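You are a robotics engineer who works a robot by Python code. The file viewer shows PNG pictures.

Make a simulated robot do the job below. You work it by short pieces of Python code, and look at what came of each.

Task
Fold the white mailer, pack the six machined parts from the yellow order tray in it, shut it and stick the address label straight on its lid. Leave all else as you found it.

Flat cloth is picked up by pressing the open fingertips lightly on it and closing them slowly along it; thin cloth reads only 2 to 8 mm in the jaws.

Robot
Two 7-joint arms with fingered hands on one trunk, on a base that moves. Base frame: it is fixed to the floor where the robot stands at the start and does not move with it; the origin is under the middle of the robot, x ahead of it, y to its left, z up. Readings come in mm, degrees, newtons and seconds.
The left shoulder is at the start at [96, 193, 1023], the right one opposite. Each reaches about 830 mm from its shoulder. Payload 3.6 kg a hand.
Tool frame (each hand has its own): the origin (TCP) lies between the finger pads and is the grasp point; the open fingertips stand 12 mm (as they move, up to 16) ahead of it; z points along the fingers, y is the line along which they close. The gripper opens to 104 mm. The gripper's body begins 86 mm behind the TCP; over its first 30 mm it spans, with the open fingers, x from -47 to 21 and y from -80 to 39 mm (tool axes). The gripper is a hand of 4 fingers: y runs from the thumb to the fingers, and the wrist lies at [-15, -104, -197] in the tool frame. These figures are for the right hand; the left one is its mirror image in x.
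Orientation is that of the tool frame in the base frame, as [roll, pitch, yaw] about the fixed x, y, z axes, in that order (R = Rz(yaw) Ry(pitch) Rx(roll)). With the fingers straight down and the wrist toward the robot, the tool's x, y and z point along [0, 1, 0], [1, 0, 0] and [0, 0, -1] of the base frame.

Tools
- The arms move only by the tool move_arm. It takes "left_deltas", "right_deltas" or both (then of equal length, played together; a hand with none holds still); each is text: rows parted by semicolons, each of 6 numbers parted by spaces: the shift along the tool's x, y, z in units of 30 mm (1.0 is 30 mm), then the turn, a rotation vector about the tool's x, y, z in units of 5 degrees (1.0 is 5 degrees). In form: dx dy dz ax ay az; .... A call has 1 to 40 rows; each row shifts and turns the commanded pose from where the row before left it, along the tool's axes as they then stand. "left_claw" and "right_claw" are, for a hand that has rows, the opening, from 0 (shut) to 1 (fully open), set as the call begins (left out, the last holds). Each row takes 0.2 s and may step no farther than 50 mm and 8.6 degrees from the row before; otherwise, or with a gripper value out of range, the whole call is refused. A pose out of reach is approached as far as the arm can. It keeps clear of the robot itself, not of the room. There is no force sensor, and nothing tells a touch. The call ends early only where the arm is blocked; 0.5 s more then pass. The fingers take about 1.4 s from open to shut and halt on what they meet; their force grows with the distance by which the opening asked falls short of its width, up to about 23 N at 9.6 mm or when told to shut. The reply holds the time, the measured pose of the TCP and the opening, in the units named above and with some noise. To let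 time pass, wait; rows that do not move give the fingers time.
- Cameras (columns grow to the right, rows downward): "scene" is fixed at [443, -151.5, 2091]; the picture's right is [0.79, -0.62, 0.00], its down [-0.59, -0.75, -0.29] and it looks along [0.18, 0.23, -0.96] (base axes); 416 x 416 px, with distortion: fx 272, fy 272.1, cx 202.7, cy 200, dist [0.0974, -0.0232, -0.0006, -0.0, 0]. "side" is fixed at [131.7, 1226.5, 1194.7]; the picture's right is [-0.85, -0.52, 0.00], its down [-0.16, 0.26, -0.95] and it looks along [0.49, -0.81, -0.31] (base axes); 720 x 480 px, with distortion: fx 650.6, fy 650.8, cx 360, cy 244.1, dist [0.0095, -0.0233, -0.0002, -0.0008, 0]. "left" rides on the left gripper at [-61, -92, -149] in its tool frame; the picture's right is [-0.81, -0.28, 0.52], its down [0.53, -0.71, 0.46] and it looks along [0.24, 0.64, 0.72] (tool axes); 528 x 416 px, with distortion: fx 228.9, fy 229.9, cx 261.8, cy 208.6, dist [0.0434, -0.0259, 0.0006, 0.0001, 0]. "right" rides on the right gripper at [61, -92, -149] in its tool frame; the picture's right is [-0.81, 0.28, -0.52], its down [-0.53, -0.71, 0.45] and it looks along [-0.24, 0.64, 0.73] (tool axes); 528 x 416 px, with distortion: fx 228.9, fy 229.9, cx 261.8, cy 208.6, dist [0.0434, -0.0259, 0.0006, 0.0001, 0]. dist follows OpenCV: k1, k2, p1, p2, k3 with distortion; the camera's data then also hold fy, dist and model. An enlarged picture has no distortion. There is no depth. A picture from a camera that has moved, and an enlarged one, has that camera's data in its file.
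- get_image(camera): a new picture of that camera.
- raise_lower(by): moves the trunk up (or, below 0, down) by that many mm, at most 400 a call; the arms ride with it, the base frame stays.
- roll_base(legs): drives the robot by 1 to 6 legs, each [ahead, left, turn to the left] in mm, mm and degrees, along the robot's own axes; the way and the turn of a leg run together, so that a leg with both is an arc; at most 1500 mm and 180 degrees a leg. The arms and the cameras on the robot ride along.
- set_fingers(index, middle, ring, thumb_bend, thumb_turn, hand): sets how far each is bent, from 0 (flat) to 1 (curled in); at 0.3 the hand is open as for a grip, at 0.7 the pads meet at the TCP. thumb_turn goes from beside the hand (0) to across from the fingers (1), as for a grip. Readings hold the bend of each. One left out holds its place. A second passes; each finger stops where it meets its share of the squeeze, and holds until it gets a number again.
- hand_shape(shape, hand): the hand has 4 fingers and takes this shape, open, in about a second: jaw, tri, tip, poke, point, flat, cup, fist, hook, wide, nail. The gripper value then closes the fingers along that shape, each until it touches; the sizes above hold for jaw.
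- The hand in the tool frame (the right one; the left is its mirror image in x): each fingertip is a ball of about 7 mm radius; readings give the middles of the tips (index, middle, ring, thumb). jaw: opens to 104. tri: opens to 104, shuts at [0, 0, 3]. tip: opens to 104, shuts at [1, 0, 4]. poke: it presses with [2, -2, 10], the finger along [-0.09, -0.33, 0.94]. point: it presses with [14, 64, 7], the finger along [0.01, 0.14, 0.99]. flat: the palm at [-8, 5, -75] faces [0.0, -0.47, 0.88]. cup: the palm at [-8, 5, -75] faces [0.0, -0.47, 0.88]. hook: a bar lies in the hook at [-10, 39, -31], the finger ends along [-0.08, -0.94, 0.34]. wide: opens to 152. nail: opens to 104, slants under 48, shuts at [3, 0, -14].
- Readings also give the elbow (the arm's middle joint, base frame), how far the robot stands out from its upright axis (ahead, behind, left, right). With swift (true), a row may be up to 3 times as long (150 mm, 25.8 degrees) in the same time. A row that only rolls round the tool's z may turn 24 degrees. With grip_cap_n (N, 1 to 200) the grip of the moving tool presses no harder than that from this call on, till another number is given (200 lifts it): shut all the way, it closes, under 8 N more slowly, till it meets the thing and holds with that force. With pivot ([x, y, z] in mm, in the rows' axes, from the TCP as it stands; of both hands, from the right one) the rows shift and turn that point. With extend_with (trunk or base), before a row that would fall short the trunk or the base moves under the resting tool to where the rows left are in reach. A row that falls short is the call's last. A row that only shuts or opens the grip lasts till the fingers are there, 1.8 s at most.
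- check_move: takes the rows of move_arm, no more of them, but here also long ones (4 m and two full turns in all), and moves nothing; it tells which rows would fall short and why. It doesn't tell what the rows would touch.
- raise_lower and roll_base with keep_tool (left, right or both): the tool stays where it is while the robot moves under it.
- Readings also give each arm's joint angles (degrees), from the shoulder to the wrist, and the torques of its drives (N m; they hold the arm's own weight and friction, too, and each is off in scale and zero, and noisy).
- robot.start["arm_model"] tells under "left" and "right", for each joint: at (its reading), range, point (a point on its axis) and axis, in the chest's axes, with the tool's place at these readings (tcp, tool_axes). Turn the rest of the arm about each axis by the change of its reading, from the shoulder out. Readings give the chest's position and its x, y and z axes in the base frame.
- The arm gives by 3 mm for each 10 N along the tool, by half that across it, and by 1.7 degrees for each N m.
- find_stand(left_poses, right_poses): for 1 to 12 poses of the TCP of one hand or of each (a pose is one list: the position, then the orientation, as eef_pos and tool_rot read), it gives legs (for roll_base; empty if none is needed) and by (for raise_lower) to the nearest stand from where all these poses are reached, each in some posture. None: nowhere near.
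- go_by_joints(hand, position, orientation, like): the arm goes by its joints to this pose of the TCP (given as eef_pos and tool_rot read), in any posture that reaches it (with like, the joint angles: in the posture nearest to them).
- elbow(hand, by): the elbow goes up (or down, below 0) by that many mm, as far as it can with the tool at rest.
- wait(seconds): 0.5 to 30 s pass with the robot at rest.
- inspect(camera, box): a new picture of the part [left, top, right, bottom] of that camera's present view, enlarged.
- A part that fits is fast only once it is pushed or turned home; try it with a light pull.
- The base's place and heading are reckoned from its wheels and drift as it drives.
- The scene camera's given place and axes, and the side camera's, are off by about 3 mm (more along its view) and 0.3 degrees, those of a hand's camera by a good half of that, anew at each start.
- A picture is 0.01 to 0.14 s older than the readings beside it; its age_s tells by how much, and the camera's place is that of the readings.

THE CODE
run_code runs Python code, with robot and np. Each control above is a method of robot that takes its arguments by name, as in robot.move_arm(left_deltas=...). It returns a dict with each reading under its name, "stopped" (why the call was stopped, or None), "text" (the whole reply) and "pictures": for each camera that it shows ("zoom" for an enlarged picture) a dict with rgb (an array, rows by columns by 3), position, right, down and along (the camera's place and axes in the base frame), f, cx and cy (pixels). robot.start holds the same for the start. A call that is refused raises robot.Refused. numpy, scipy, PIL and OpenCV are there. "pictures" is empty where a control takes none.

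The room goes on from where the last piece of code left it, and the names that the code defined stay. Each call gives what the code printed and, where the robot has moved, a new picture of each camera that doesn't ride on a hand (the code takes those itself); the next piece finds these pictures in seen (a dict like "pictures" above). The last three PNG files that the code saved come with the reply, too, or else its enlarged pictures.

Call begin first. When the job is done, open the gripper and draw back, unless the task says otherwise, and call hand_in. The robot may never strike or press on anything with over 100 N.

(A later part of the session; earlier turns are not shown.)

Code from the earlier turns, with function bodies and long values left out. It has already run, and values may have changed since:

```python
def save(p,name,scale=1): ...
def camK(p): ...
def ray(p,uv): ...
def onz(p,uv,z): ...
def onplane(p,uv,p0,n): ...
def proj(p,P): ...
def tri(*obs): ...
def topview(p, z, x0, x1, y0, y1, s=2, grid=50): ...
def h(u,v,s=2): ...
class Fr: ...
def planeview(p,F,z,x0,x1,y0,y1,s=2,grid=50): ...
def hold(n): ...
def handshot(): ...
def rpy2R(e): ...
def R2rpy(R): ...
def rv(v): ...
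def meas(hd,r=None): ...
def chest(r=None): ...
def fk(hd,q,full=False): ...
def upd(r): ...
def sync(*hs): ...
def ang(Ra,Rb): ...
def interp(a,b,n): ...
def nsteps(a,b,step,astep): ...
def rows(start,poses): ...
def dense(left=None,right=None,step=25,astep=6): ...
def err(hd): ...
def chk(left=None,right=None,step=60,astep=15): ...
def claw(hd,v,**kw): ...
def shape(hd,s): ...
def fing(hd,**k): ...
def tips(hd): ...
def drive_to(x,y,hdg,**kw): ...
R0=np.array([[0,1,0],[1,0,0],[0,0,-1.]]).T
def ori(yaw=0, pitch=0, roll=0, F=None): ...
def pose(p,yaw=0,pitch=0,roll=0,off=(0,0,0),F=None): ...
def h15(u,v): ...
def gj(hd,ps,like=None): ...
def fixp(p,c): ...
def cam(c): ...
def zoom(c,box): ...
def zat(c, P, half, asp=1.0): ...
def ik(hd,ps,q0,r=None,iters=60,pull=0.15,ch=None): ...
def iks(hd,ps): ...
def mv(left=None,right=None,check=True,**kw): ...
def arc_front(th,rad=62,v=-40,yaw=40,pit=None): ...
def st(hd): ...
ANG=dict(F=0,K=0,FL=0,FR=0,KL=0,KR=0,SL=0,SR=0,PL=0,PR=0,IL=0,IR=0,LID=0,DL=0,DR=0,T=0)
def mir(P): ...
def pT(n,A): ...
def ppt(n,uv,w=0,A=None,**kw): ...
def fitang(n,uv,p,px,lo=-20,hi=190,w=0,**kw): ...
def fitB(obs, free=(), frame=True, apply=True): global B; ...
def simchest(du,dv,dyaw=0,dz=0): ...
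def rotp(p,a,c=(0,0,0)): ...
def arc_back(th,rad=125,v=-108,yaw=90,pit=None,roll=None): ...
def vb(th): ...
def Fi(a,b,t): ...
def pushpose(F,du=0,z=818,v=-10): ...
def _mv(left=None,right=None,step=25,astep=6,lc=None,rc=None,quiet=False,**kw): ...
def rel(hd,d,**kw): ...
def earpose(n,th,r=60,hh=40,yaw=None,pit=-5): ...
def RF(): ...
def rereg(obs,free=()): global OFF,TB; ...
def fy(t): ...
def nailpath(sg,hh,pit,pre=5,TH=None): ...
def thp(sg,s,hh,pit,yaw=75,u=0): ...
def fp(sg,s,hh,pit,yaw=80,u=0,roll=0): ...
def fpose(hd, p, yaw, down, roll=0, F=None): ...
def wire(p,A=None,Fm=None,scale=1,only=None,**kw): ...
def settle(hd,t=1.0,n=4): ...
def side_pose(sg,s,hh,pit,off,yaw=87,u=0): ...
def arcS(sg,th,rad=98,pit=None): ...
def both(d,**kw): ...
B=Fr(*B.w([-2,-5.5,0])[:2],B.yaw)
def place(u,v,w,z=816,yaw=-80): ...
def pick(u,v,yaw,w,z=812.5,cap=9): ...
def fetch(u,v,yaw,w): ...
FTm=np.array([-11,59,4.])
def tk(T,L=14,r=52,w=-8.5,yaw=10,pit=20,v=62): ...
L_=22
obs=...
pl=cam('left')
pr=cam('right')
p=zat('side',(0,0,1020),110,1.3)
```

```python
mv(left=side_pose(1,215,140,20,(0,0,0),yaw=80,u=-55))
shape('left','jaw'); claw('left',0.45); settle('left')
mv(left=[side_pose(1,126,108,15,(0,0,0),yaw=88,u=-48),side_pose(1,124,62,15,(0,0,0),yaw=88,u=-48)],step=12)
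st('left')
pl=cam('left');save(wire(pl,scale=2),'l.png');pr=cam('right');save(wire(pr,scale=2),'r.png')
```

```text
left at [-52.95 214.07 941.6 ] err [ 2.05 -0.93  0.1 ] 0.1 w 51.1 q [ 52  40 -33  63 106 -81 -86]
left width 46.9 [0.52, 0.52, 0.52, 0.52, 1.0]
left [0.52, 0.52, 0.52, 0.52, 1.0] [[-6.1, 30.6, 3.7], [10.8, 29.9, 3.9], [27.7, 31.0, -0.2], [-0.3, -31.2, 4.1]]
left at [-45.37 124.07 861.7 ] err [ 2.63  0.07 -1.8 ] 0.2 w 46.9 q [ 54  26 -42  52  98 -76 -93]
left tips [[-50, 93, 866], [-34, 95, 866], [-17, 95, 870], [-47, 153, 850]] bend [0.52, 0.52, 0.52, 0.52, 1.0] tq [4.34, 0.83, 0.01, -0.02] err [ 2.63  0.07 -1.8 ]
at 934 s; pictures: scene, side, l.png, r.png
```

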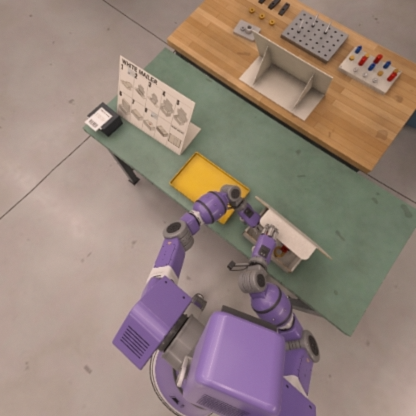

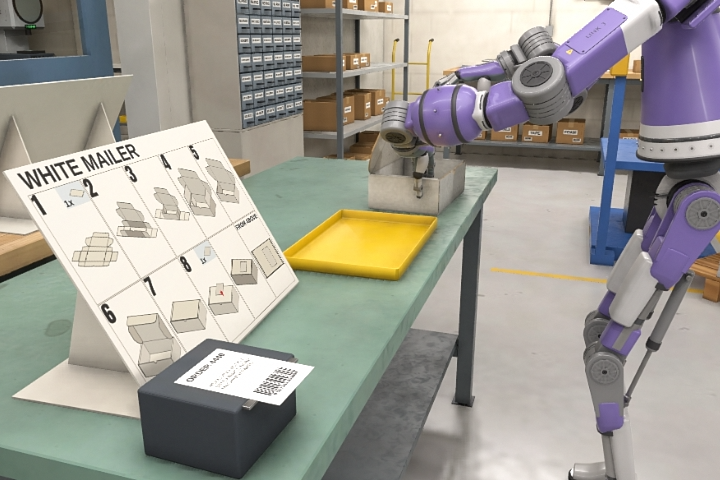

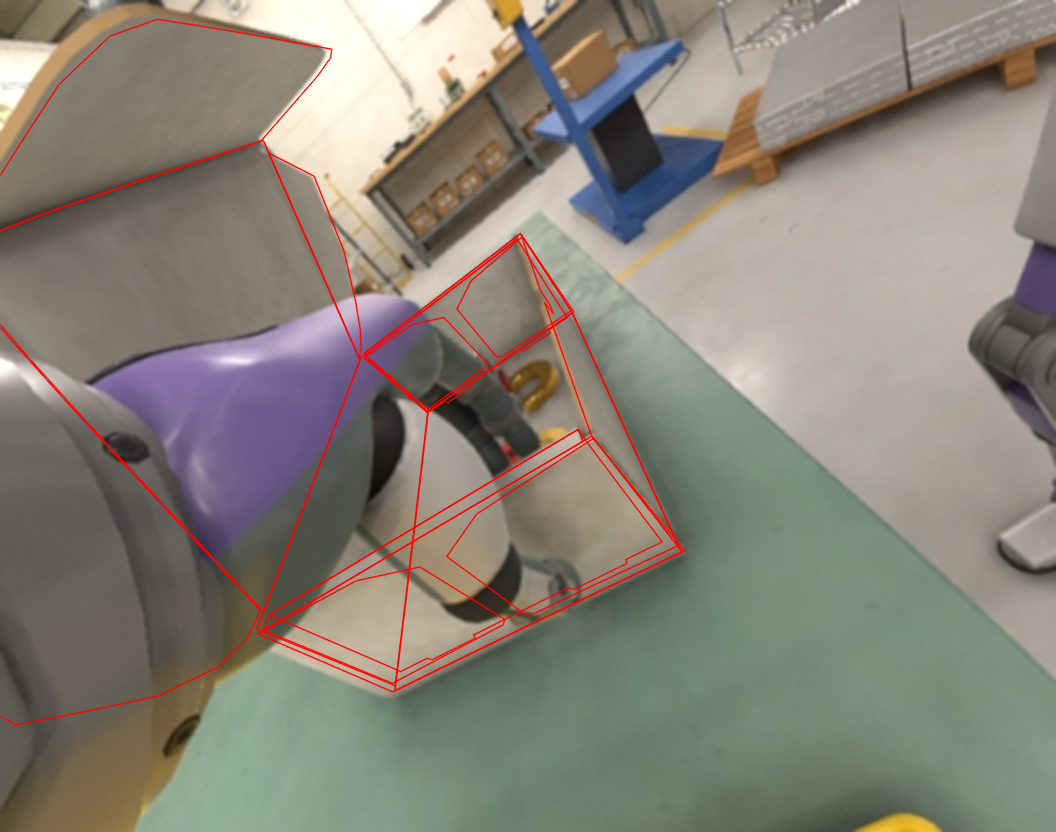

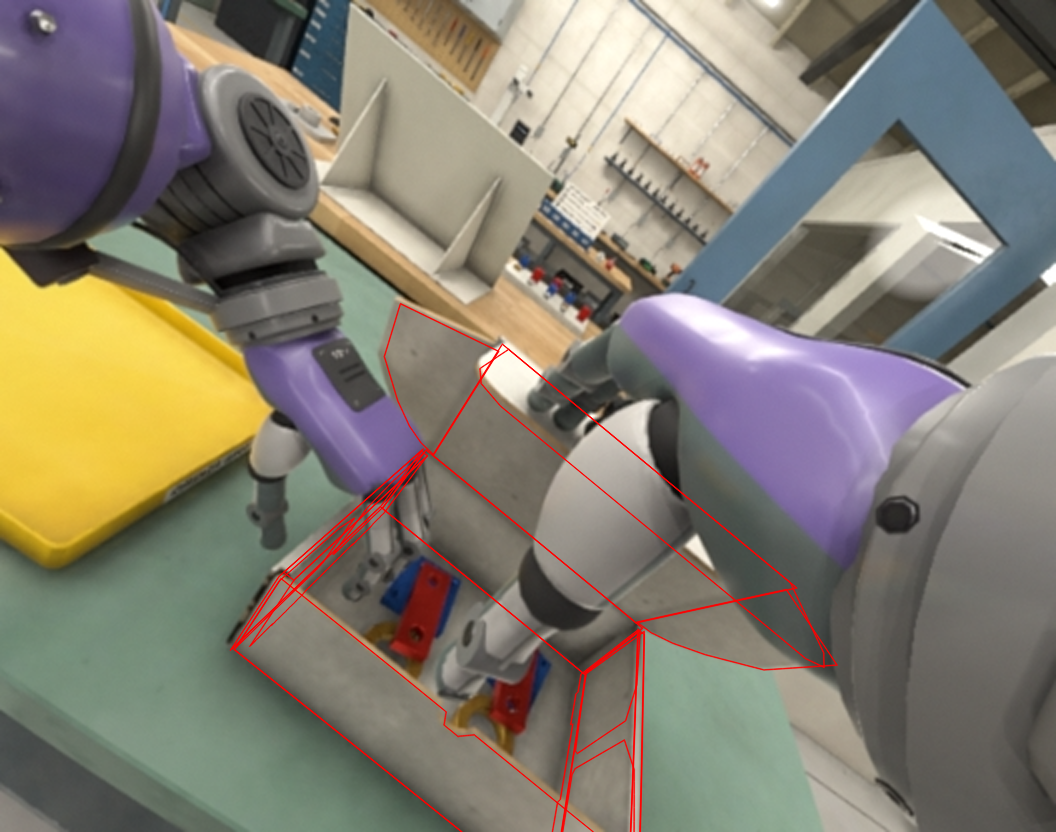

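```python
claw('left',0.0,grip_cap_n=15)
st('left')
print([np.round(ppt('T',(330+58,62),-8.5,LID=L,T=T)) for L,T in ((26,64),(24,75),(22,88),(20,100))])
mv(right=[tk(T,L,w=-8.5,pit=pit,yaw=14,r=57) for L,T,pit in ((25,66,22),(23,78,22),(21,90,22))],step=6)
st('right');st('left')
pl=cam('left');save(wire(pl,scale=2,LID=21,T=90),'l.png');pr=cam('right');save(wire(pr,scale=2,LID=21,T=90),'r.png')
p=zat('side',(0,0,1020),110,1.3); save(p,'s.png',1)
```

```text
left width 3.7 [0.71, 0.71, 0.7, 0.64, 1.0]
left tips [[-52, 120, 859], [-34, 119, 860], [-16, 119, 863], [-46, 138, 855]] bend [0.71, 0.71, 0.7, 0.64, 1.0] tq [5.32, 1.8, -0.02, 0.09] err [ 2.97  0.32 -1.8 ]
[array([ -38.,   62., 1044.]), array([ -33.,   62., 1037.]), array([ -27.,   62., 1028.]), array([ -19.,   62., 1020.])]
right at [ -80.62   59.1  1012.1 ] err [-0.23  0.03  2.5 ] 0.8 w 95.2 q [ 46  14 -64 117 -12 -86  58]
right tips [[-28, 78, 1033], [-24, 62, 1032], [-20, 46, 1036], [-133, 46, 987]] bend [0.31, 0.3, 0.3, 0.34, 0.97] tq [2.56, -0.36, 0.05, 0.11] err [-0.23  0.03  2.5 ]
left tips [[-52, 118, 860], [-36, 118, 861], [-17, 119, 865], [-47, 137, 857]] bend [0.7, 0.71, 0.7, 0.64, 1.0] tq [4.89, 1.56, -0.45, 0.14] err [ 2.13 -0.46  0.1 ]
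at 945 s; pictures: scene, side, l.png, r.png, s.png
```

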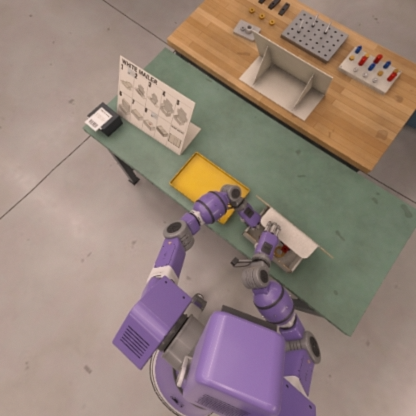

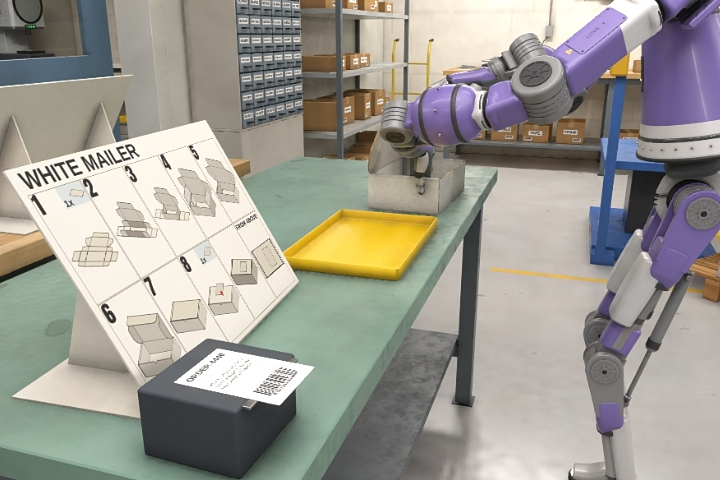

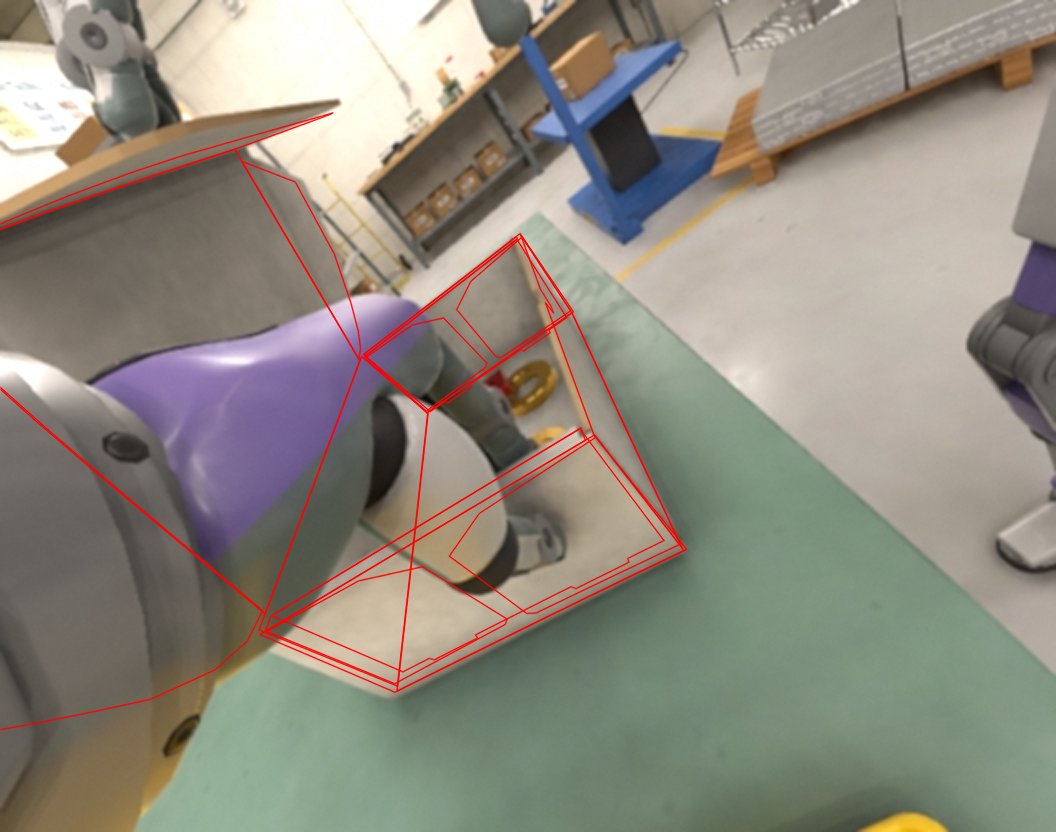

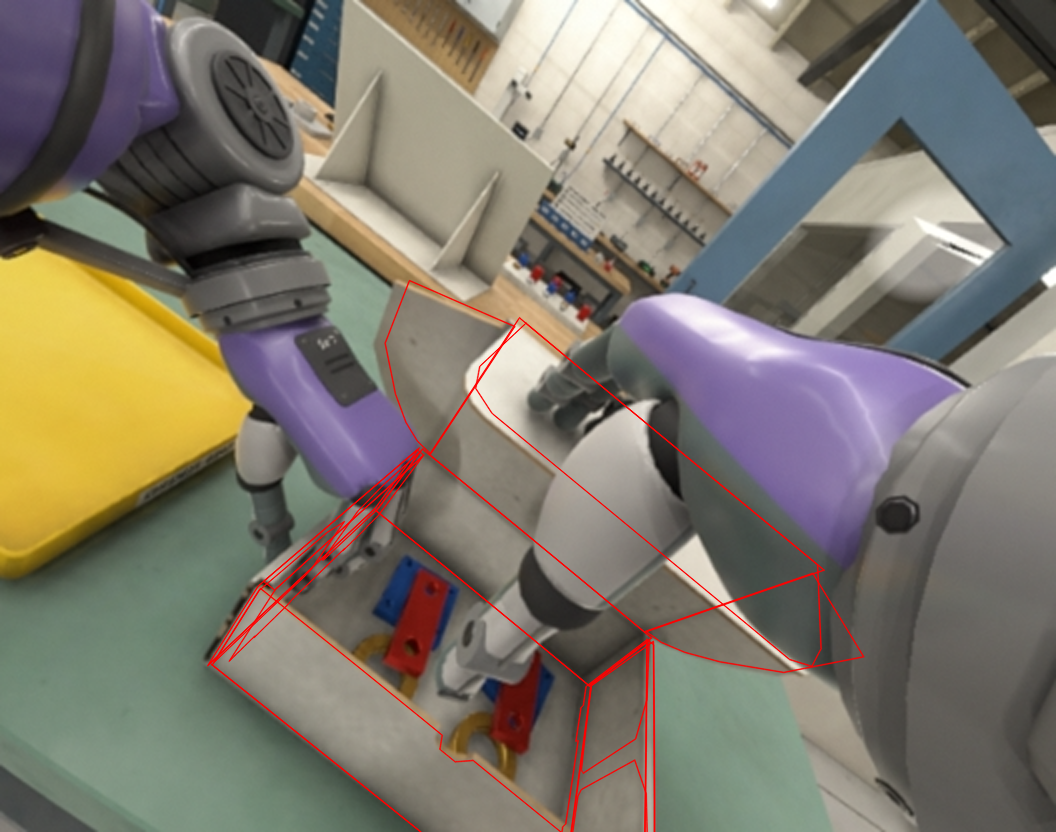

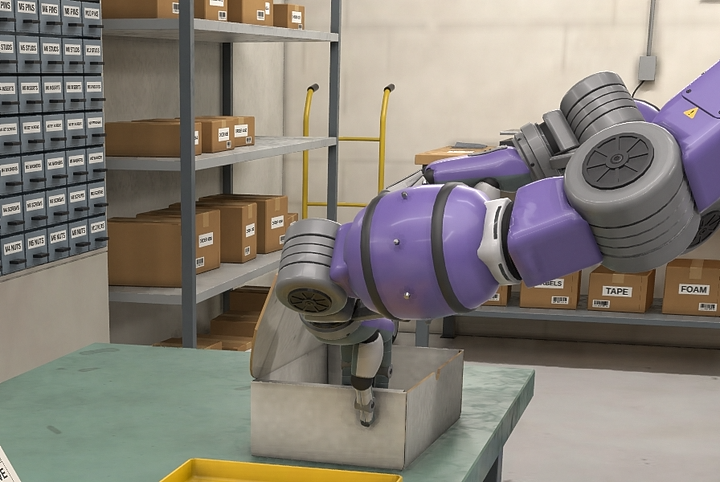

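```python
mv(right=[tk(T,L,w=-8.5,pit=pit,yaw=14,r=57) for L,T,pit in ((20,100,22),(19,109,22))],step=5)
st('right')
pl=cam('left');save(wire(pl,scale=2,LID=21,T=103),'l.png');pr=cam('right');save(wire(pr,scale=2,LID=21,T=103),'r.png')
```

```text
right at [-69.9   59.58 998.2 ] err [-0.51  0.5   2.94] 0.8 w 95.2 q [ 46  14 -63 114 -12 -82  58]
right tips [[-17, 79, 1019], [-13, 63, 1018], [-9, 47, 1022], [-122, 47, 973]] bend [0.31, 0.3, 0.3, 0.34, 0.97] tq [3.35, -0.4, 0.12, 0.12] err [-0.51  0.5   2.94]
at 951 s; pictures: scene, side, l.png, r.png
```

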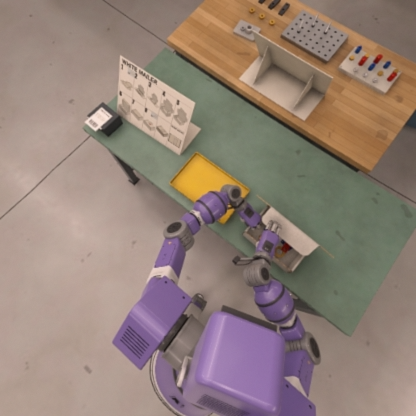

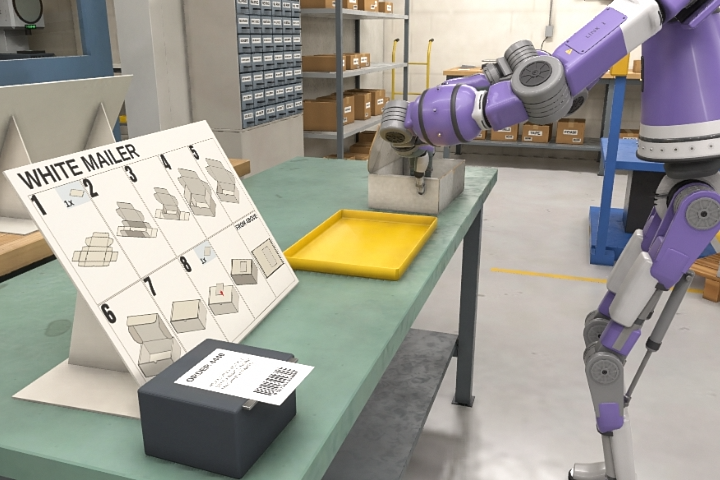

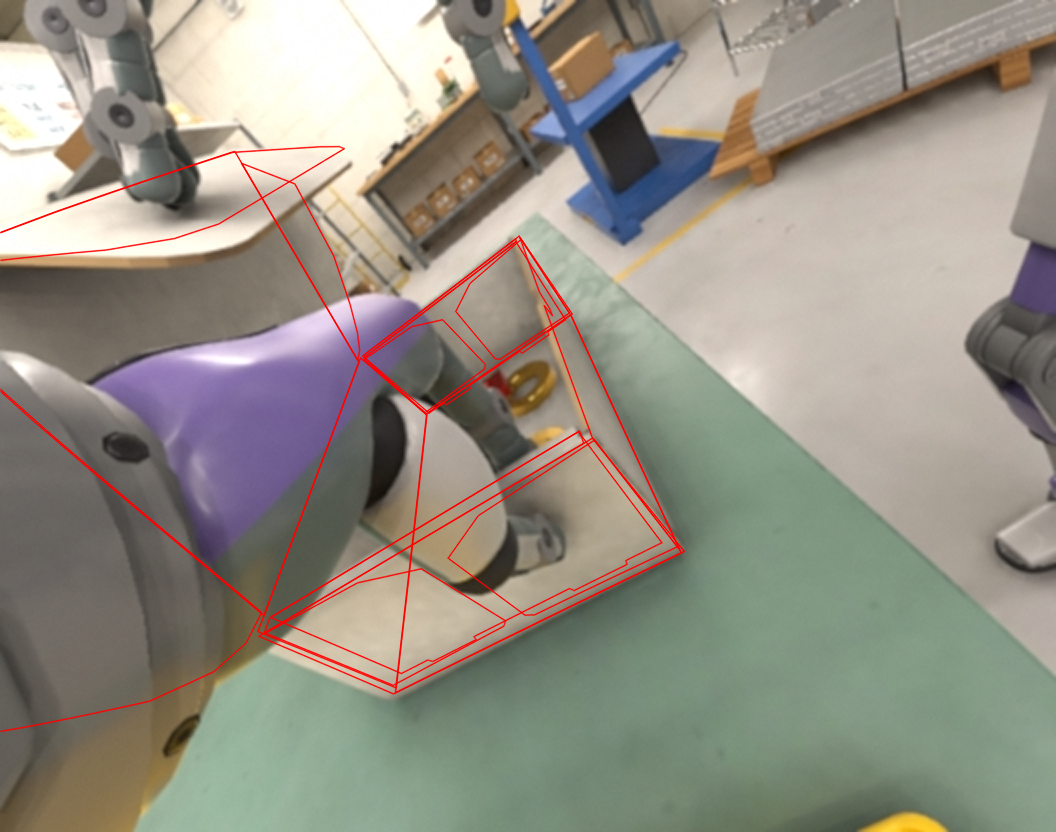

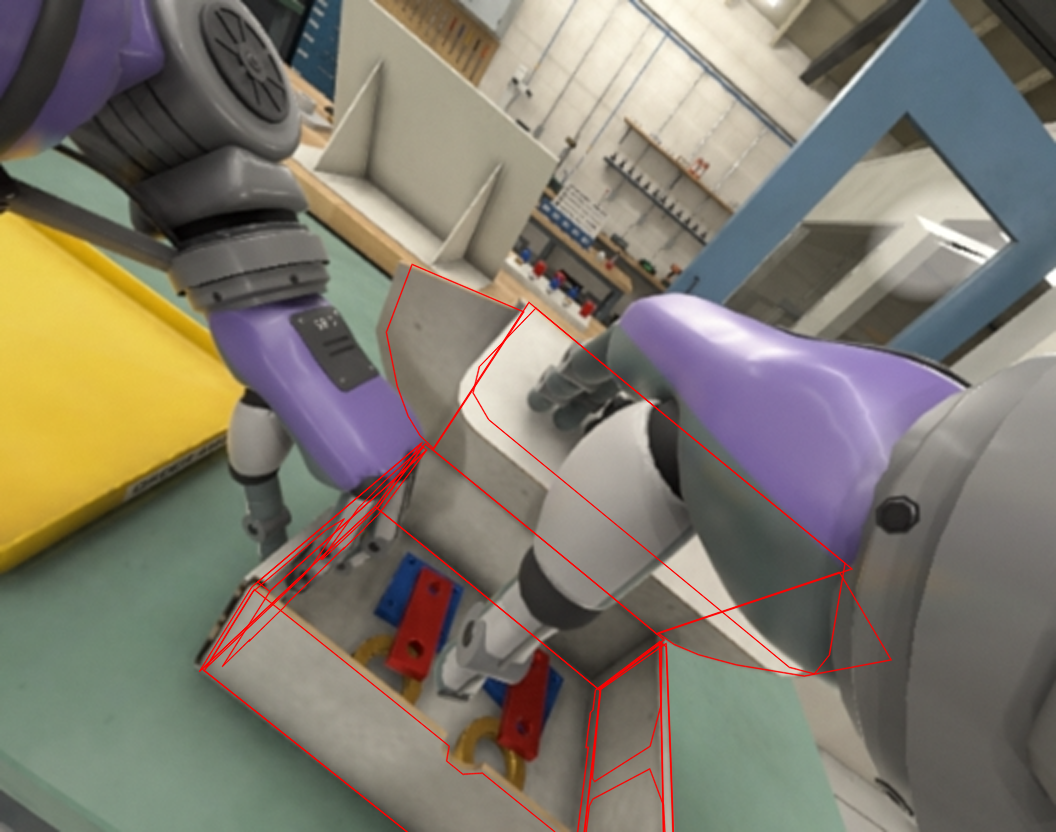

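```python
mv(right=[tk(85,17,pit=22,yaw=14,r=57),tk(65,14,pit=22,yaw=14,r=57),tk(55,14,pit=22,yaw=14,r=57,w=-25)],step=8)
mv(right=[pose([-10,-80,1120],30,20,off=FTm),pose([-60,-190,1080],45,15,off=FTm)],step=20)
pl=cam('left');save(wire(pl,scale=2,LID=8,T=75),'l.png');pr=cam('right');save(wire(pr,scale=2,LID=8,T=75),'r.png')
def fl(sg,ph,L,r=88,d=54,w=-8.5,pit=20,tilt=0,dp=(0,0,0)):
    n='DL' if sg>0 else 'DR'
    P=ppt(n,(166+r,sg*(117+d)),w,LID=L,**{n:ph})+np.array(dp,float)
    Rr=B.R@rv([0,-tilt,0])@rv([-sg*90,0,0])@rv([0,-pit,0])@R0
    return (B.w(P)-Rr@(FTm*[-sg,1,1]),Rr)
for a in [fl(-1,0,8,w=-35,dp=(0,-50,0)),fl(-1,60,18),fl(-1,130,15,pit=45)]:
    print(B.l(a[0]));iks('right',a)
```

```text
right at [ -47.9    59.02 1070.5 ] err [-0.77 -0.05 -0.26] 0.3 w 95.6 q [ 54  11 -57 116  -3 -90  52]
right at [-106.95 -223.35 1068.8 ] err [ 1.86 -0.1   0.21] 0.2 w 95.6 q [ 31  84 -29 129  77 -34   3]
[  55.66 -204.58  985.63]
   [ 45  51 -64  74  49  29 101] margin 70 elbow [-341. -442. 1121.]
   [  57   53  -84   74 -114  -36  -87] margin 50 elbow [-318. -447. 1149.]
   [ 24  10  17  74  96 -47  -1] margin 33 elbow [-388. -281. 1004.]
[ -35.07 -134.94  967.32]
   [ 19  46 -43  94  56  20  75] margin 50 elbow [-419. -434. 1070.]
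   [  32   53  -63   94 -104  -31 -116] margin 50 elbow [-383. -451. 1103.]
   [  5   8   6  94 100 -34  -2] margin 31 elbow [-488. -275.  986.]
[-23.11 -49.91 969.66]
   [ 11  16 -34  98 100  32   3] margin 39 elbow [-462. -293.  991.]
   [   1  -10   -7   98 -135   -2 -146] margin 13 elbow [-519. -170.  989.]
   [  45   34  -85   98  -59  -68 -160] margin 12 elbow [-323. -367. 1069.]
   [  1 -11  -6  98  23   2  55] margin 12 elbow [-519. -166.  990.]
at 963 s; pictures: scene, side, l.png, r.png
```

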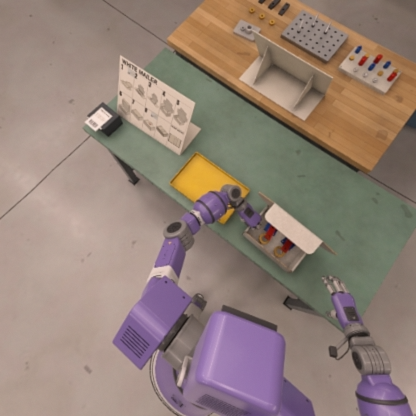

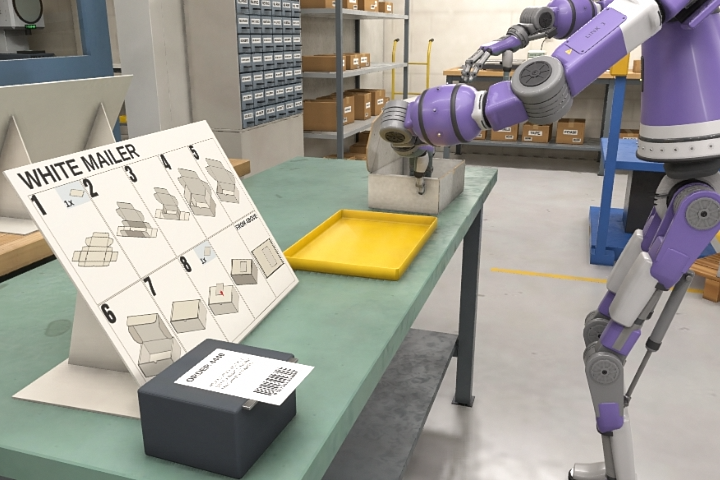

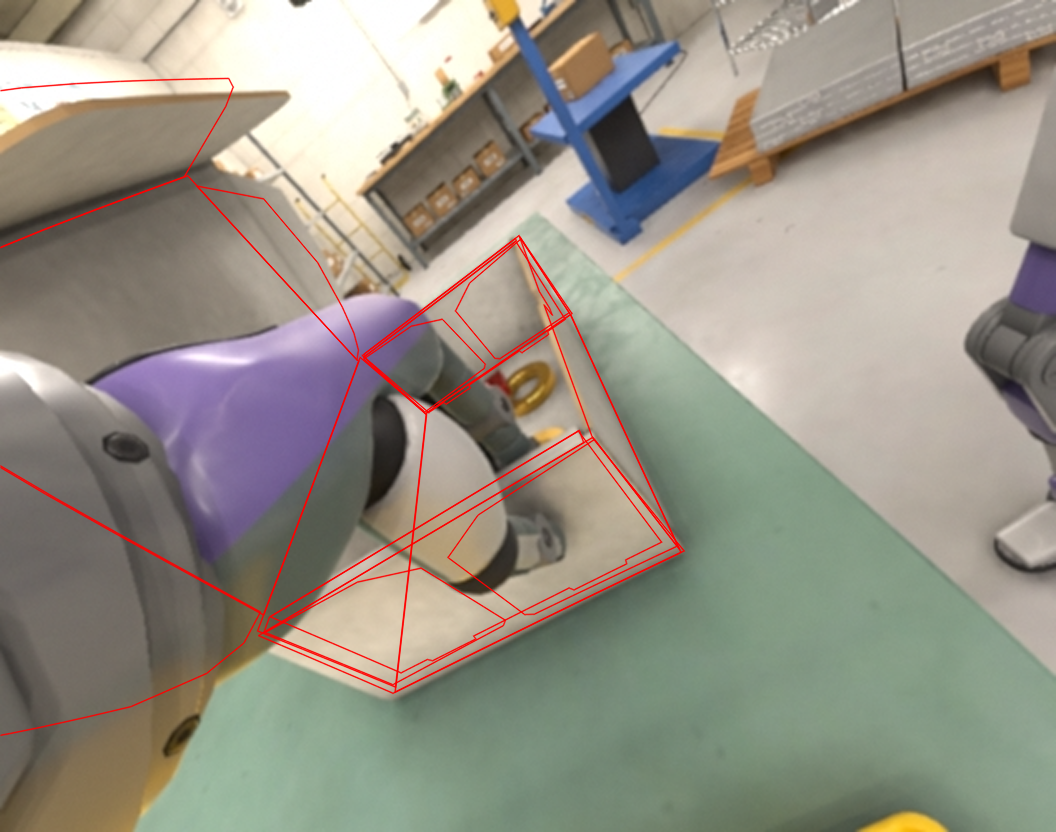

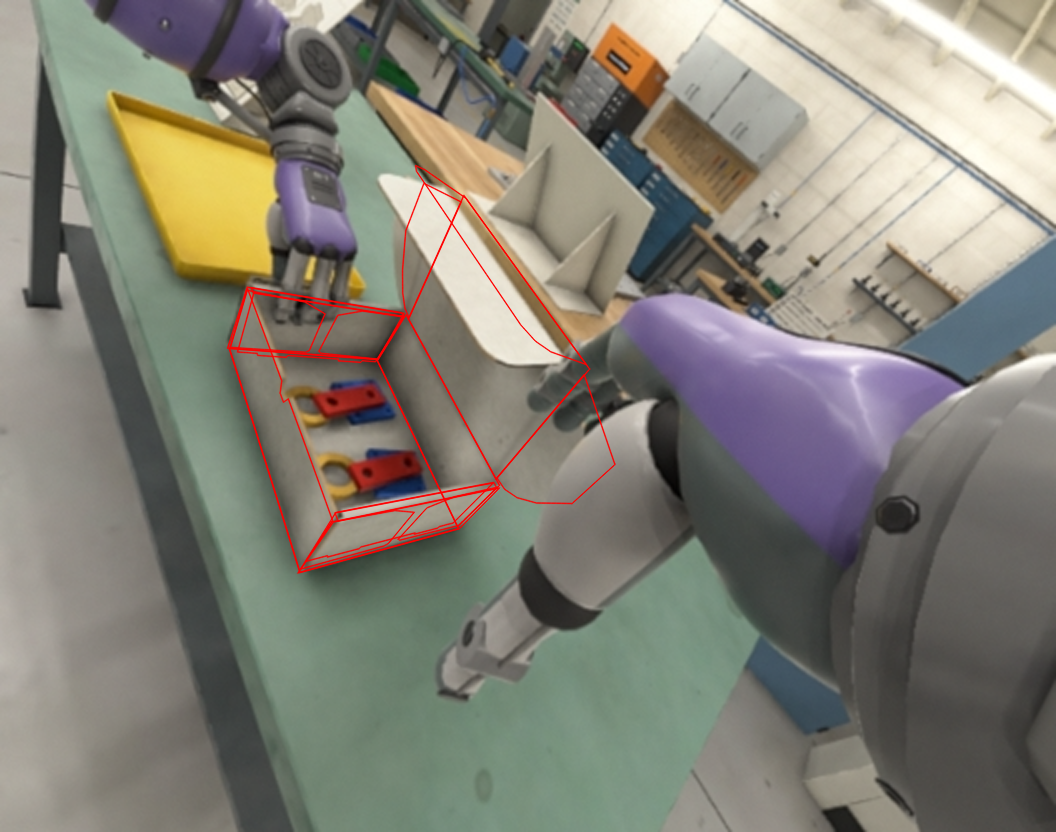

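```python
obs=[(pl,2,'F',(-165,126),0,(590,433)),(pl,2,'base',(-84,127.5),0,(679,549)),(pl,2,'base',(84,127.5),0,(391,697)),(pl,2,'F',(-165,-126),0,(517,240)),(pl,2,'DR',(298,-189),0,(279,187)),(pl,2,'LID',(330,-117.5),0,(210,161)),
(pr,2,'F',(-165,126),0,(250,288)),(pr,2,'F',(-165,-126),0,(338,518)),(pr,2,'base',(-84,-127.5),0,(300,571)),(pr,2,'base',(84,-127.5),0,(460,527)),(pr,2,'T',(399,106),0,(380,177)),(pr,2,'T',(399,-106),0,(502,362)),(pl,2,'T',(399,-106),0,(289,95))]
ANG.update(LID=14,T=84)
s=fitB(obs,free=('LID','T'))
save(wire(pr,scale=2),'r.png');save(wire(pl,scale=2),'l.png')
z=zoom('right',[170,70,330,200]);save(wire(z),'z.png')
```

```text
shift [1.75 0.14 0.  ] yaw 9.72 {'LID': 16.2, 'T': 80.6} res [1.01 1.23 1.72 1.42 2.3  1.53 1.67 1.88 2.41 0.39 1.49 3.75 1.65]
at 965 s; pictures: r.png, l.png, z.png
```

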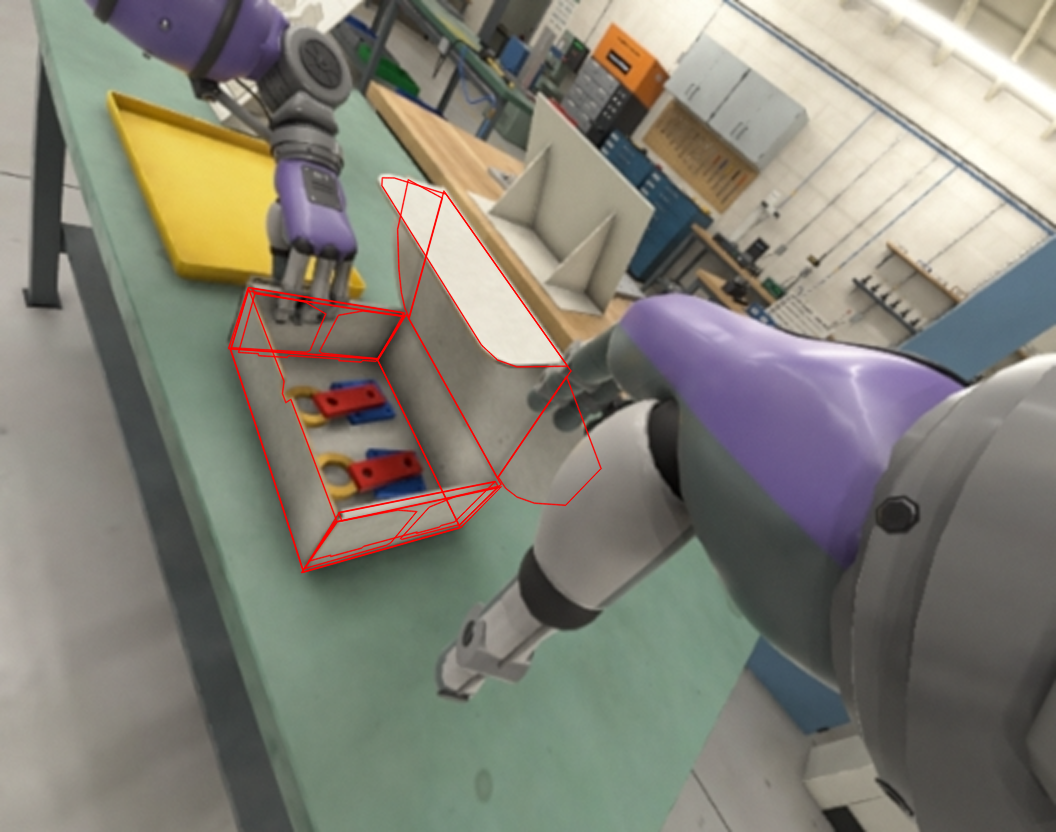

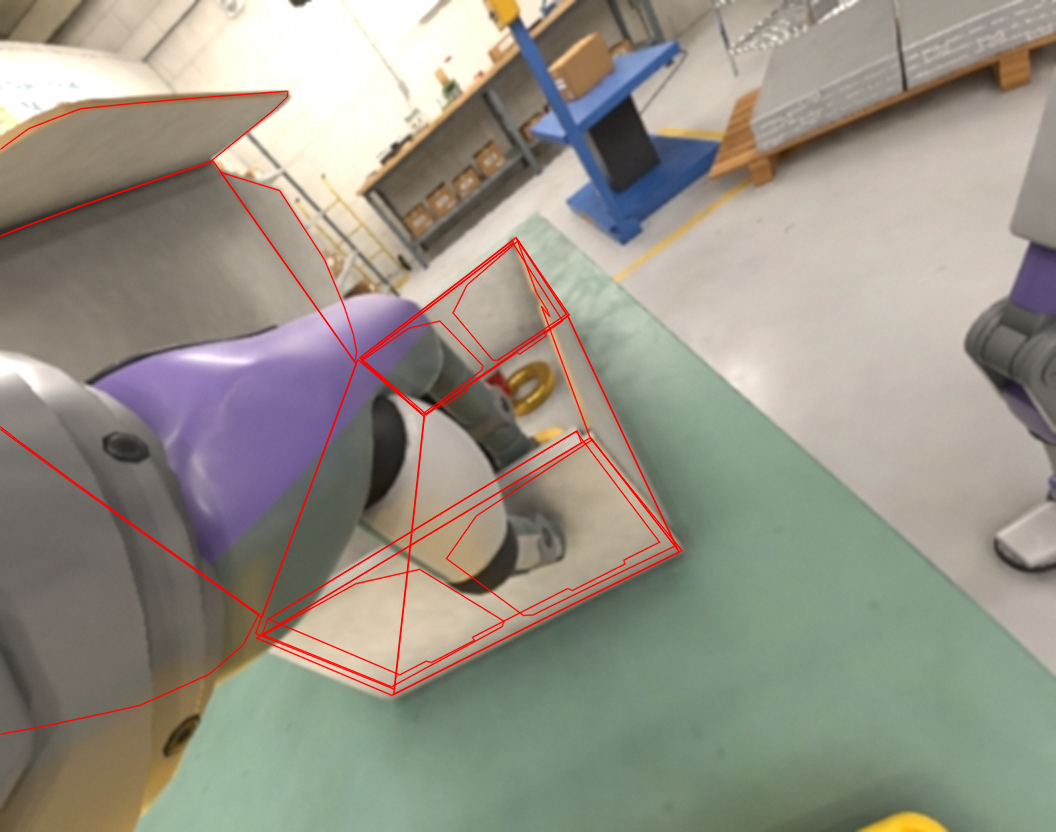

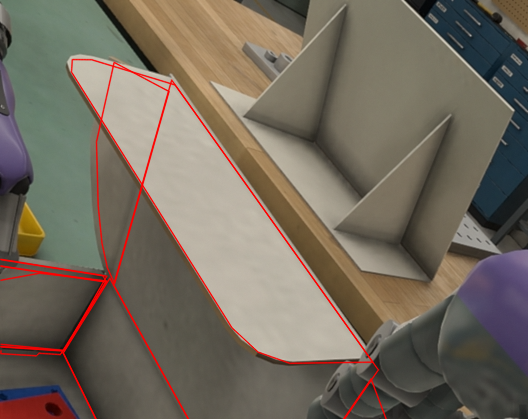

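```python
a0=fl(-1,0,16,w=-30,dp=(-70,-120,30));a1=fl(-1,0,16,w=-32,dp=(0,-60,0));a2=fl(-1,0,16,w=-30)
arc=[fl(-1,15,19,w=-20),fl(-1,30,21,w=-12),fl(-1,45,21),fl(-1,70,20),fl(-1,95,19,pit=28),fl(-1,118,18,pit=38)]
print(chk(right=[a0,a1,a2]+arc))
mv(right=[a0,a1])
st('right')
pr=cam('right');save(wire(pr,scale=2),'r.png')
```

```text
every row is in reach
right fingertips at the last pose, as now bent (base frame): [[866.0, -310.0, 971.0], [867.0, -309.0, 954.0], [866.0, -313.0, 938.0], [762.0, -254.0, 965.0]]
right at [  40.57 -213.31  988.7 ] err [0.75 1.26 1.12] 0.4 w 95.6 q [ 21  30  -8  76 133 -30 -14]
right tips [[97, -231, 994], [98, -230, 977], [97, -234, 961], [-14, -191, 989]] bend [0.31, 0.3, 0.3, 0.34, 0.97] tq [6.3, 0.26, -0.08, 0.0] err [0.75 1.26 1.12]
at 973 s; pictures: scene, side, r.png
```

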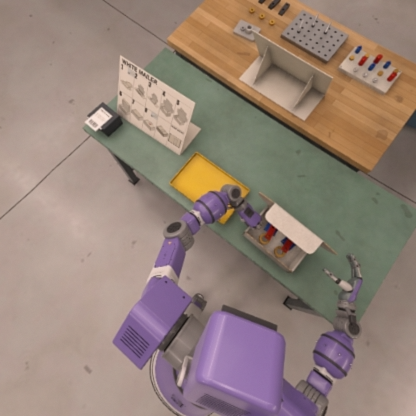

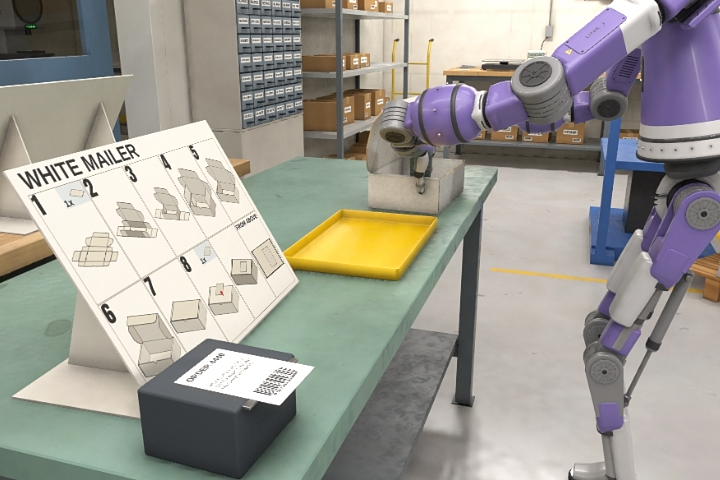

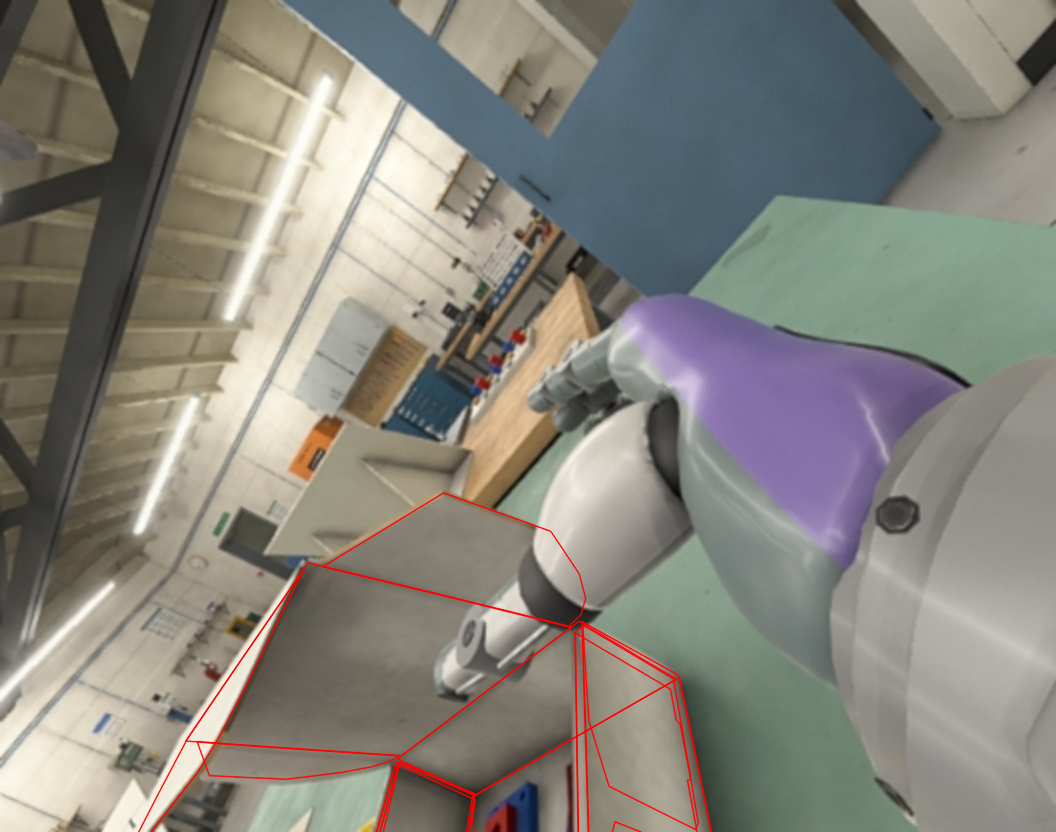

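```python
mv(right=[a2],step=12)
mv(right=[fl(-1,15,18,w=-20),fl(-1,30,19,w=-12),fl(-1,45,20),fl(-1,62,20)],step=7)
st('right');st('left')
pl=cam('left');save(wire(pl,scale=2,LID=20,DR=60),'l.png');pr=cam('right');save(wire(pr,scale=2,LID=20,DR=60),'r.png')
```

```text
right at [  39.12 -154.83  986.3 ] err [ 1.25 -0.25 -0.79] 0.3 w 95.6 q [ 21  26 -13  81 129 -22 -12]
right at [ -36.31 -136.13  966.5 ] err [ 2.38 -2.69  1.86] 0.6 w 95.6 q [  6  23  -8  94 127 -20 -16]
right tips [[20, -155, 972], [22, -154, 956], [21, -158, 940], [-91, -113, 966]] bend [0.31, 0.29, 0.29, 0.34, 0.97] tq [6.6, -0.07, -1.72, 0.01] err [ 2.38 -2.69  1.86]
left tips [[-53, 119, 861], [-36, 119, 862], [-19, 119, 865], [-47, 138, 857]] bend [0.7, 0.71, 0.7, 0.65, 1.0] tq [6.15, 2.38, 0.19, 0.06] err [ 2.1   1.15 -0.1 ]
at 984 s; pictures: scene, side, l.png, r.png
```

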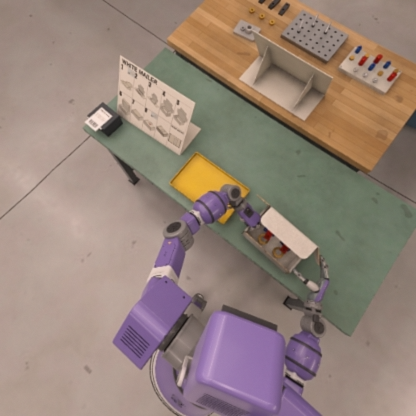

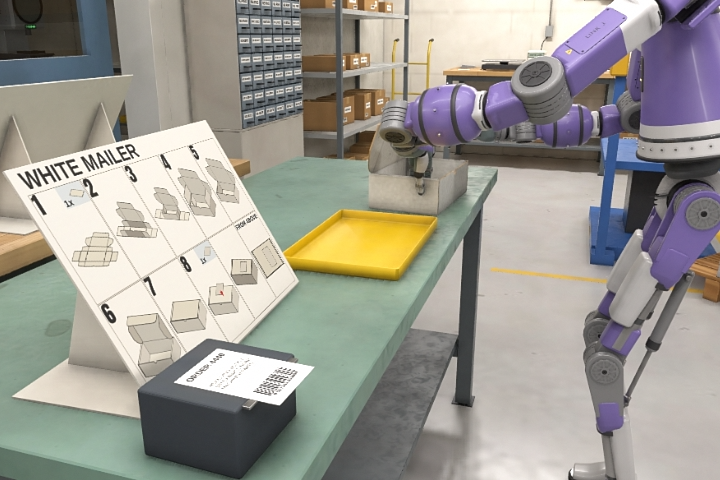

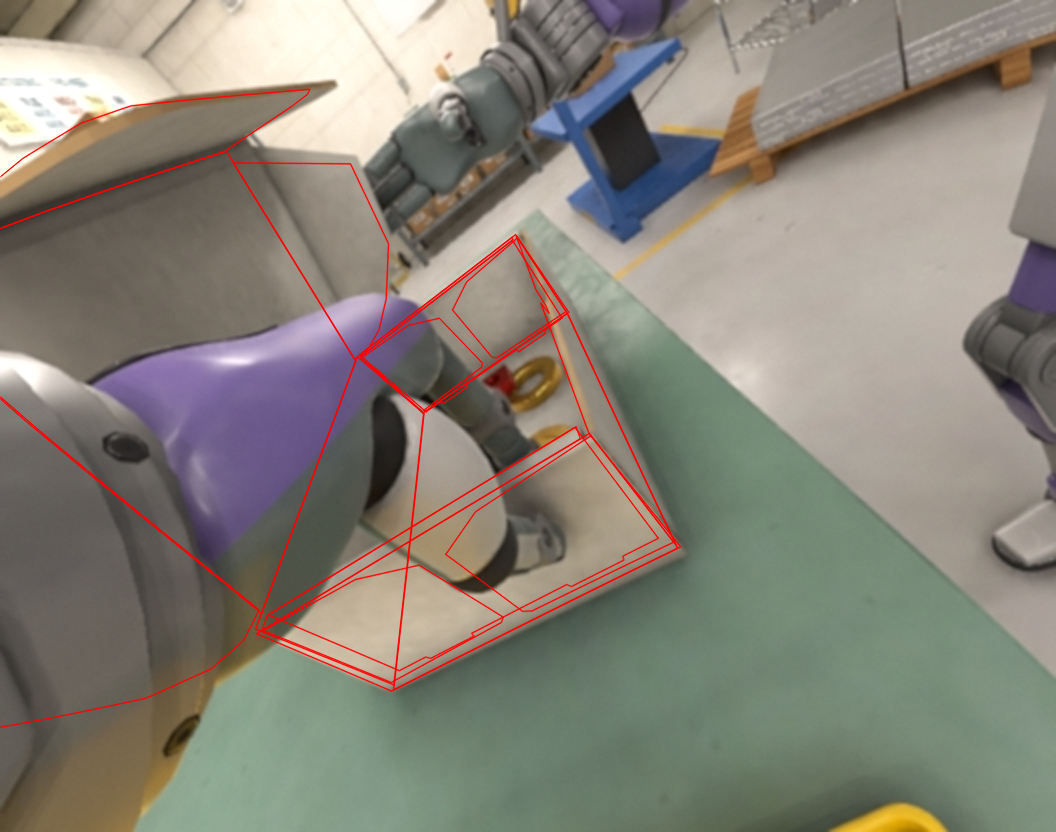

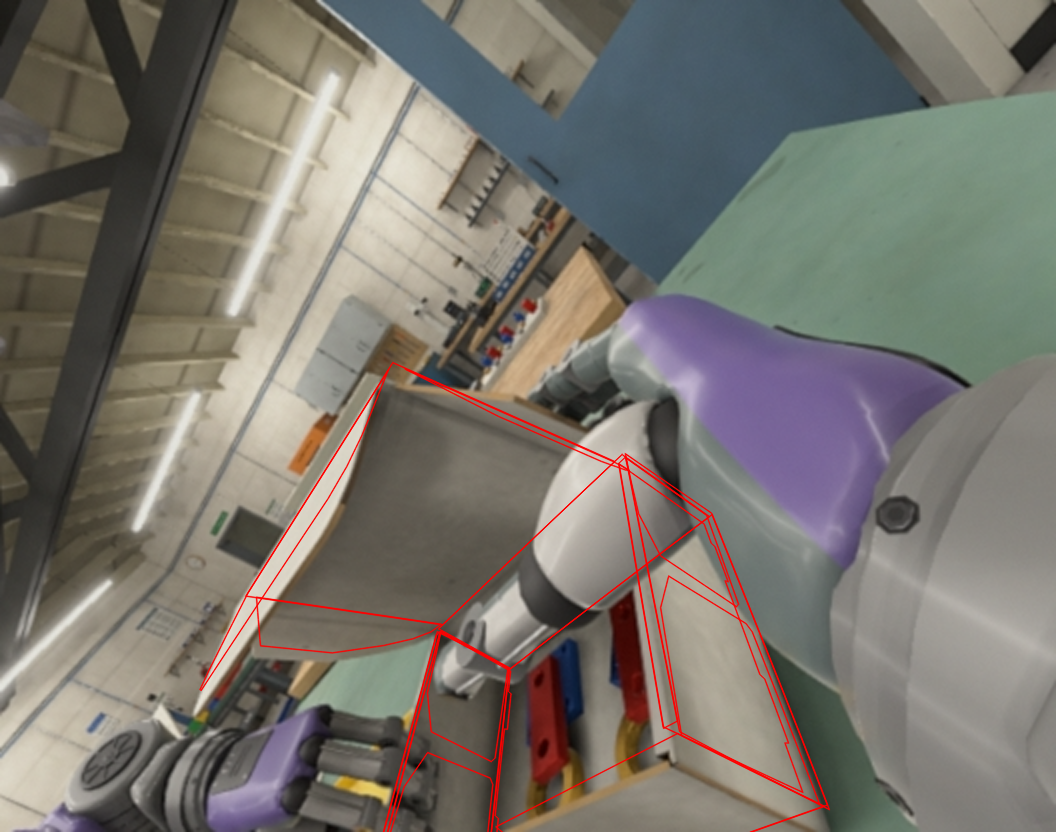

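```python
mv(right=[fl(-1,80,22,pit=23),fl(-1,95,22,pit=28),fl(-1,108,21,pit=33)],step=7)
st('right');st('left')
pl=cam('left');save(wire(pl,scale=2,LID=21,DR=105),'l.png');pr=cam('right');save(wire(pr,scale=2,LID=21,DR=105),'r.png')
```

```text
right at [-43.19 -79.76 960.  ] err [ 1.3  -0.14 -0.08] 0.7 w 96.2 q [  1   7 -10 100 119  -5 -24]
right tips [[7, -109, 966], [9, -110, 949], [7, -113, 932], [-91, -45, 960]] bend [0.3, 0.3, 0.3, 0.34, 0.97] tq [7.14, -0.12, -1.0, -0.08] err [ 1.3  -0.14 -0.08]
left tips [[-54, 120, 860], [-37, 119, 861], [-20, 119, 864], [-49, 140, 855]] bend [0.7, 0.71, 0.7, 0.64, 1.0] tq [5.33, 1.98, 0.14, 0.04] err [ 1.36  0.97 -1.1 ]
at 990 s; pictures: scene, side, l.png, r.png
```

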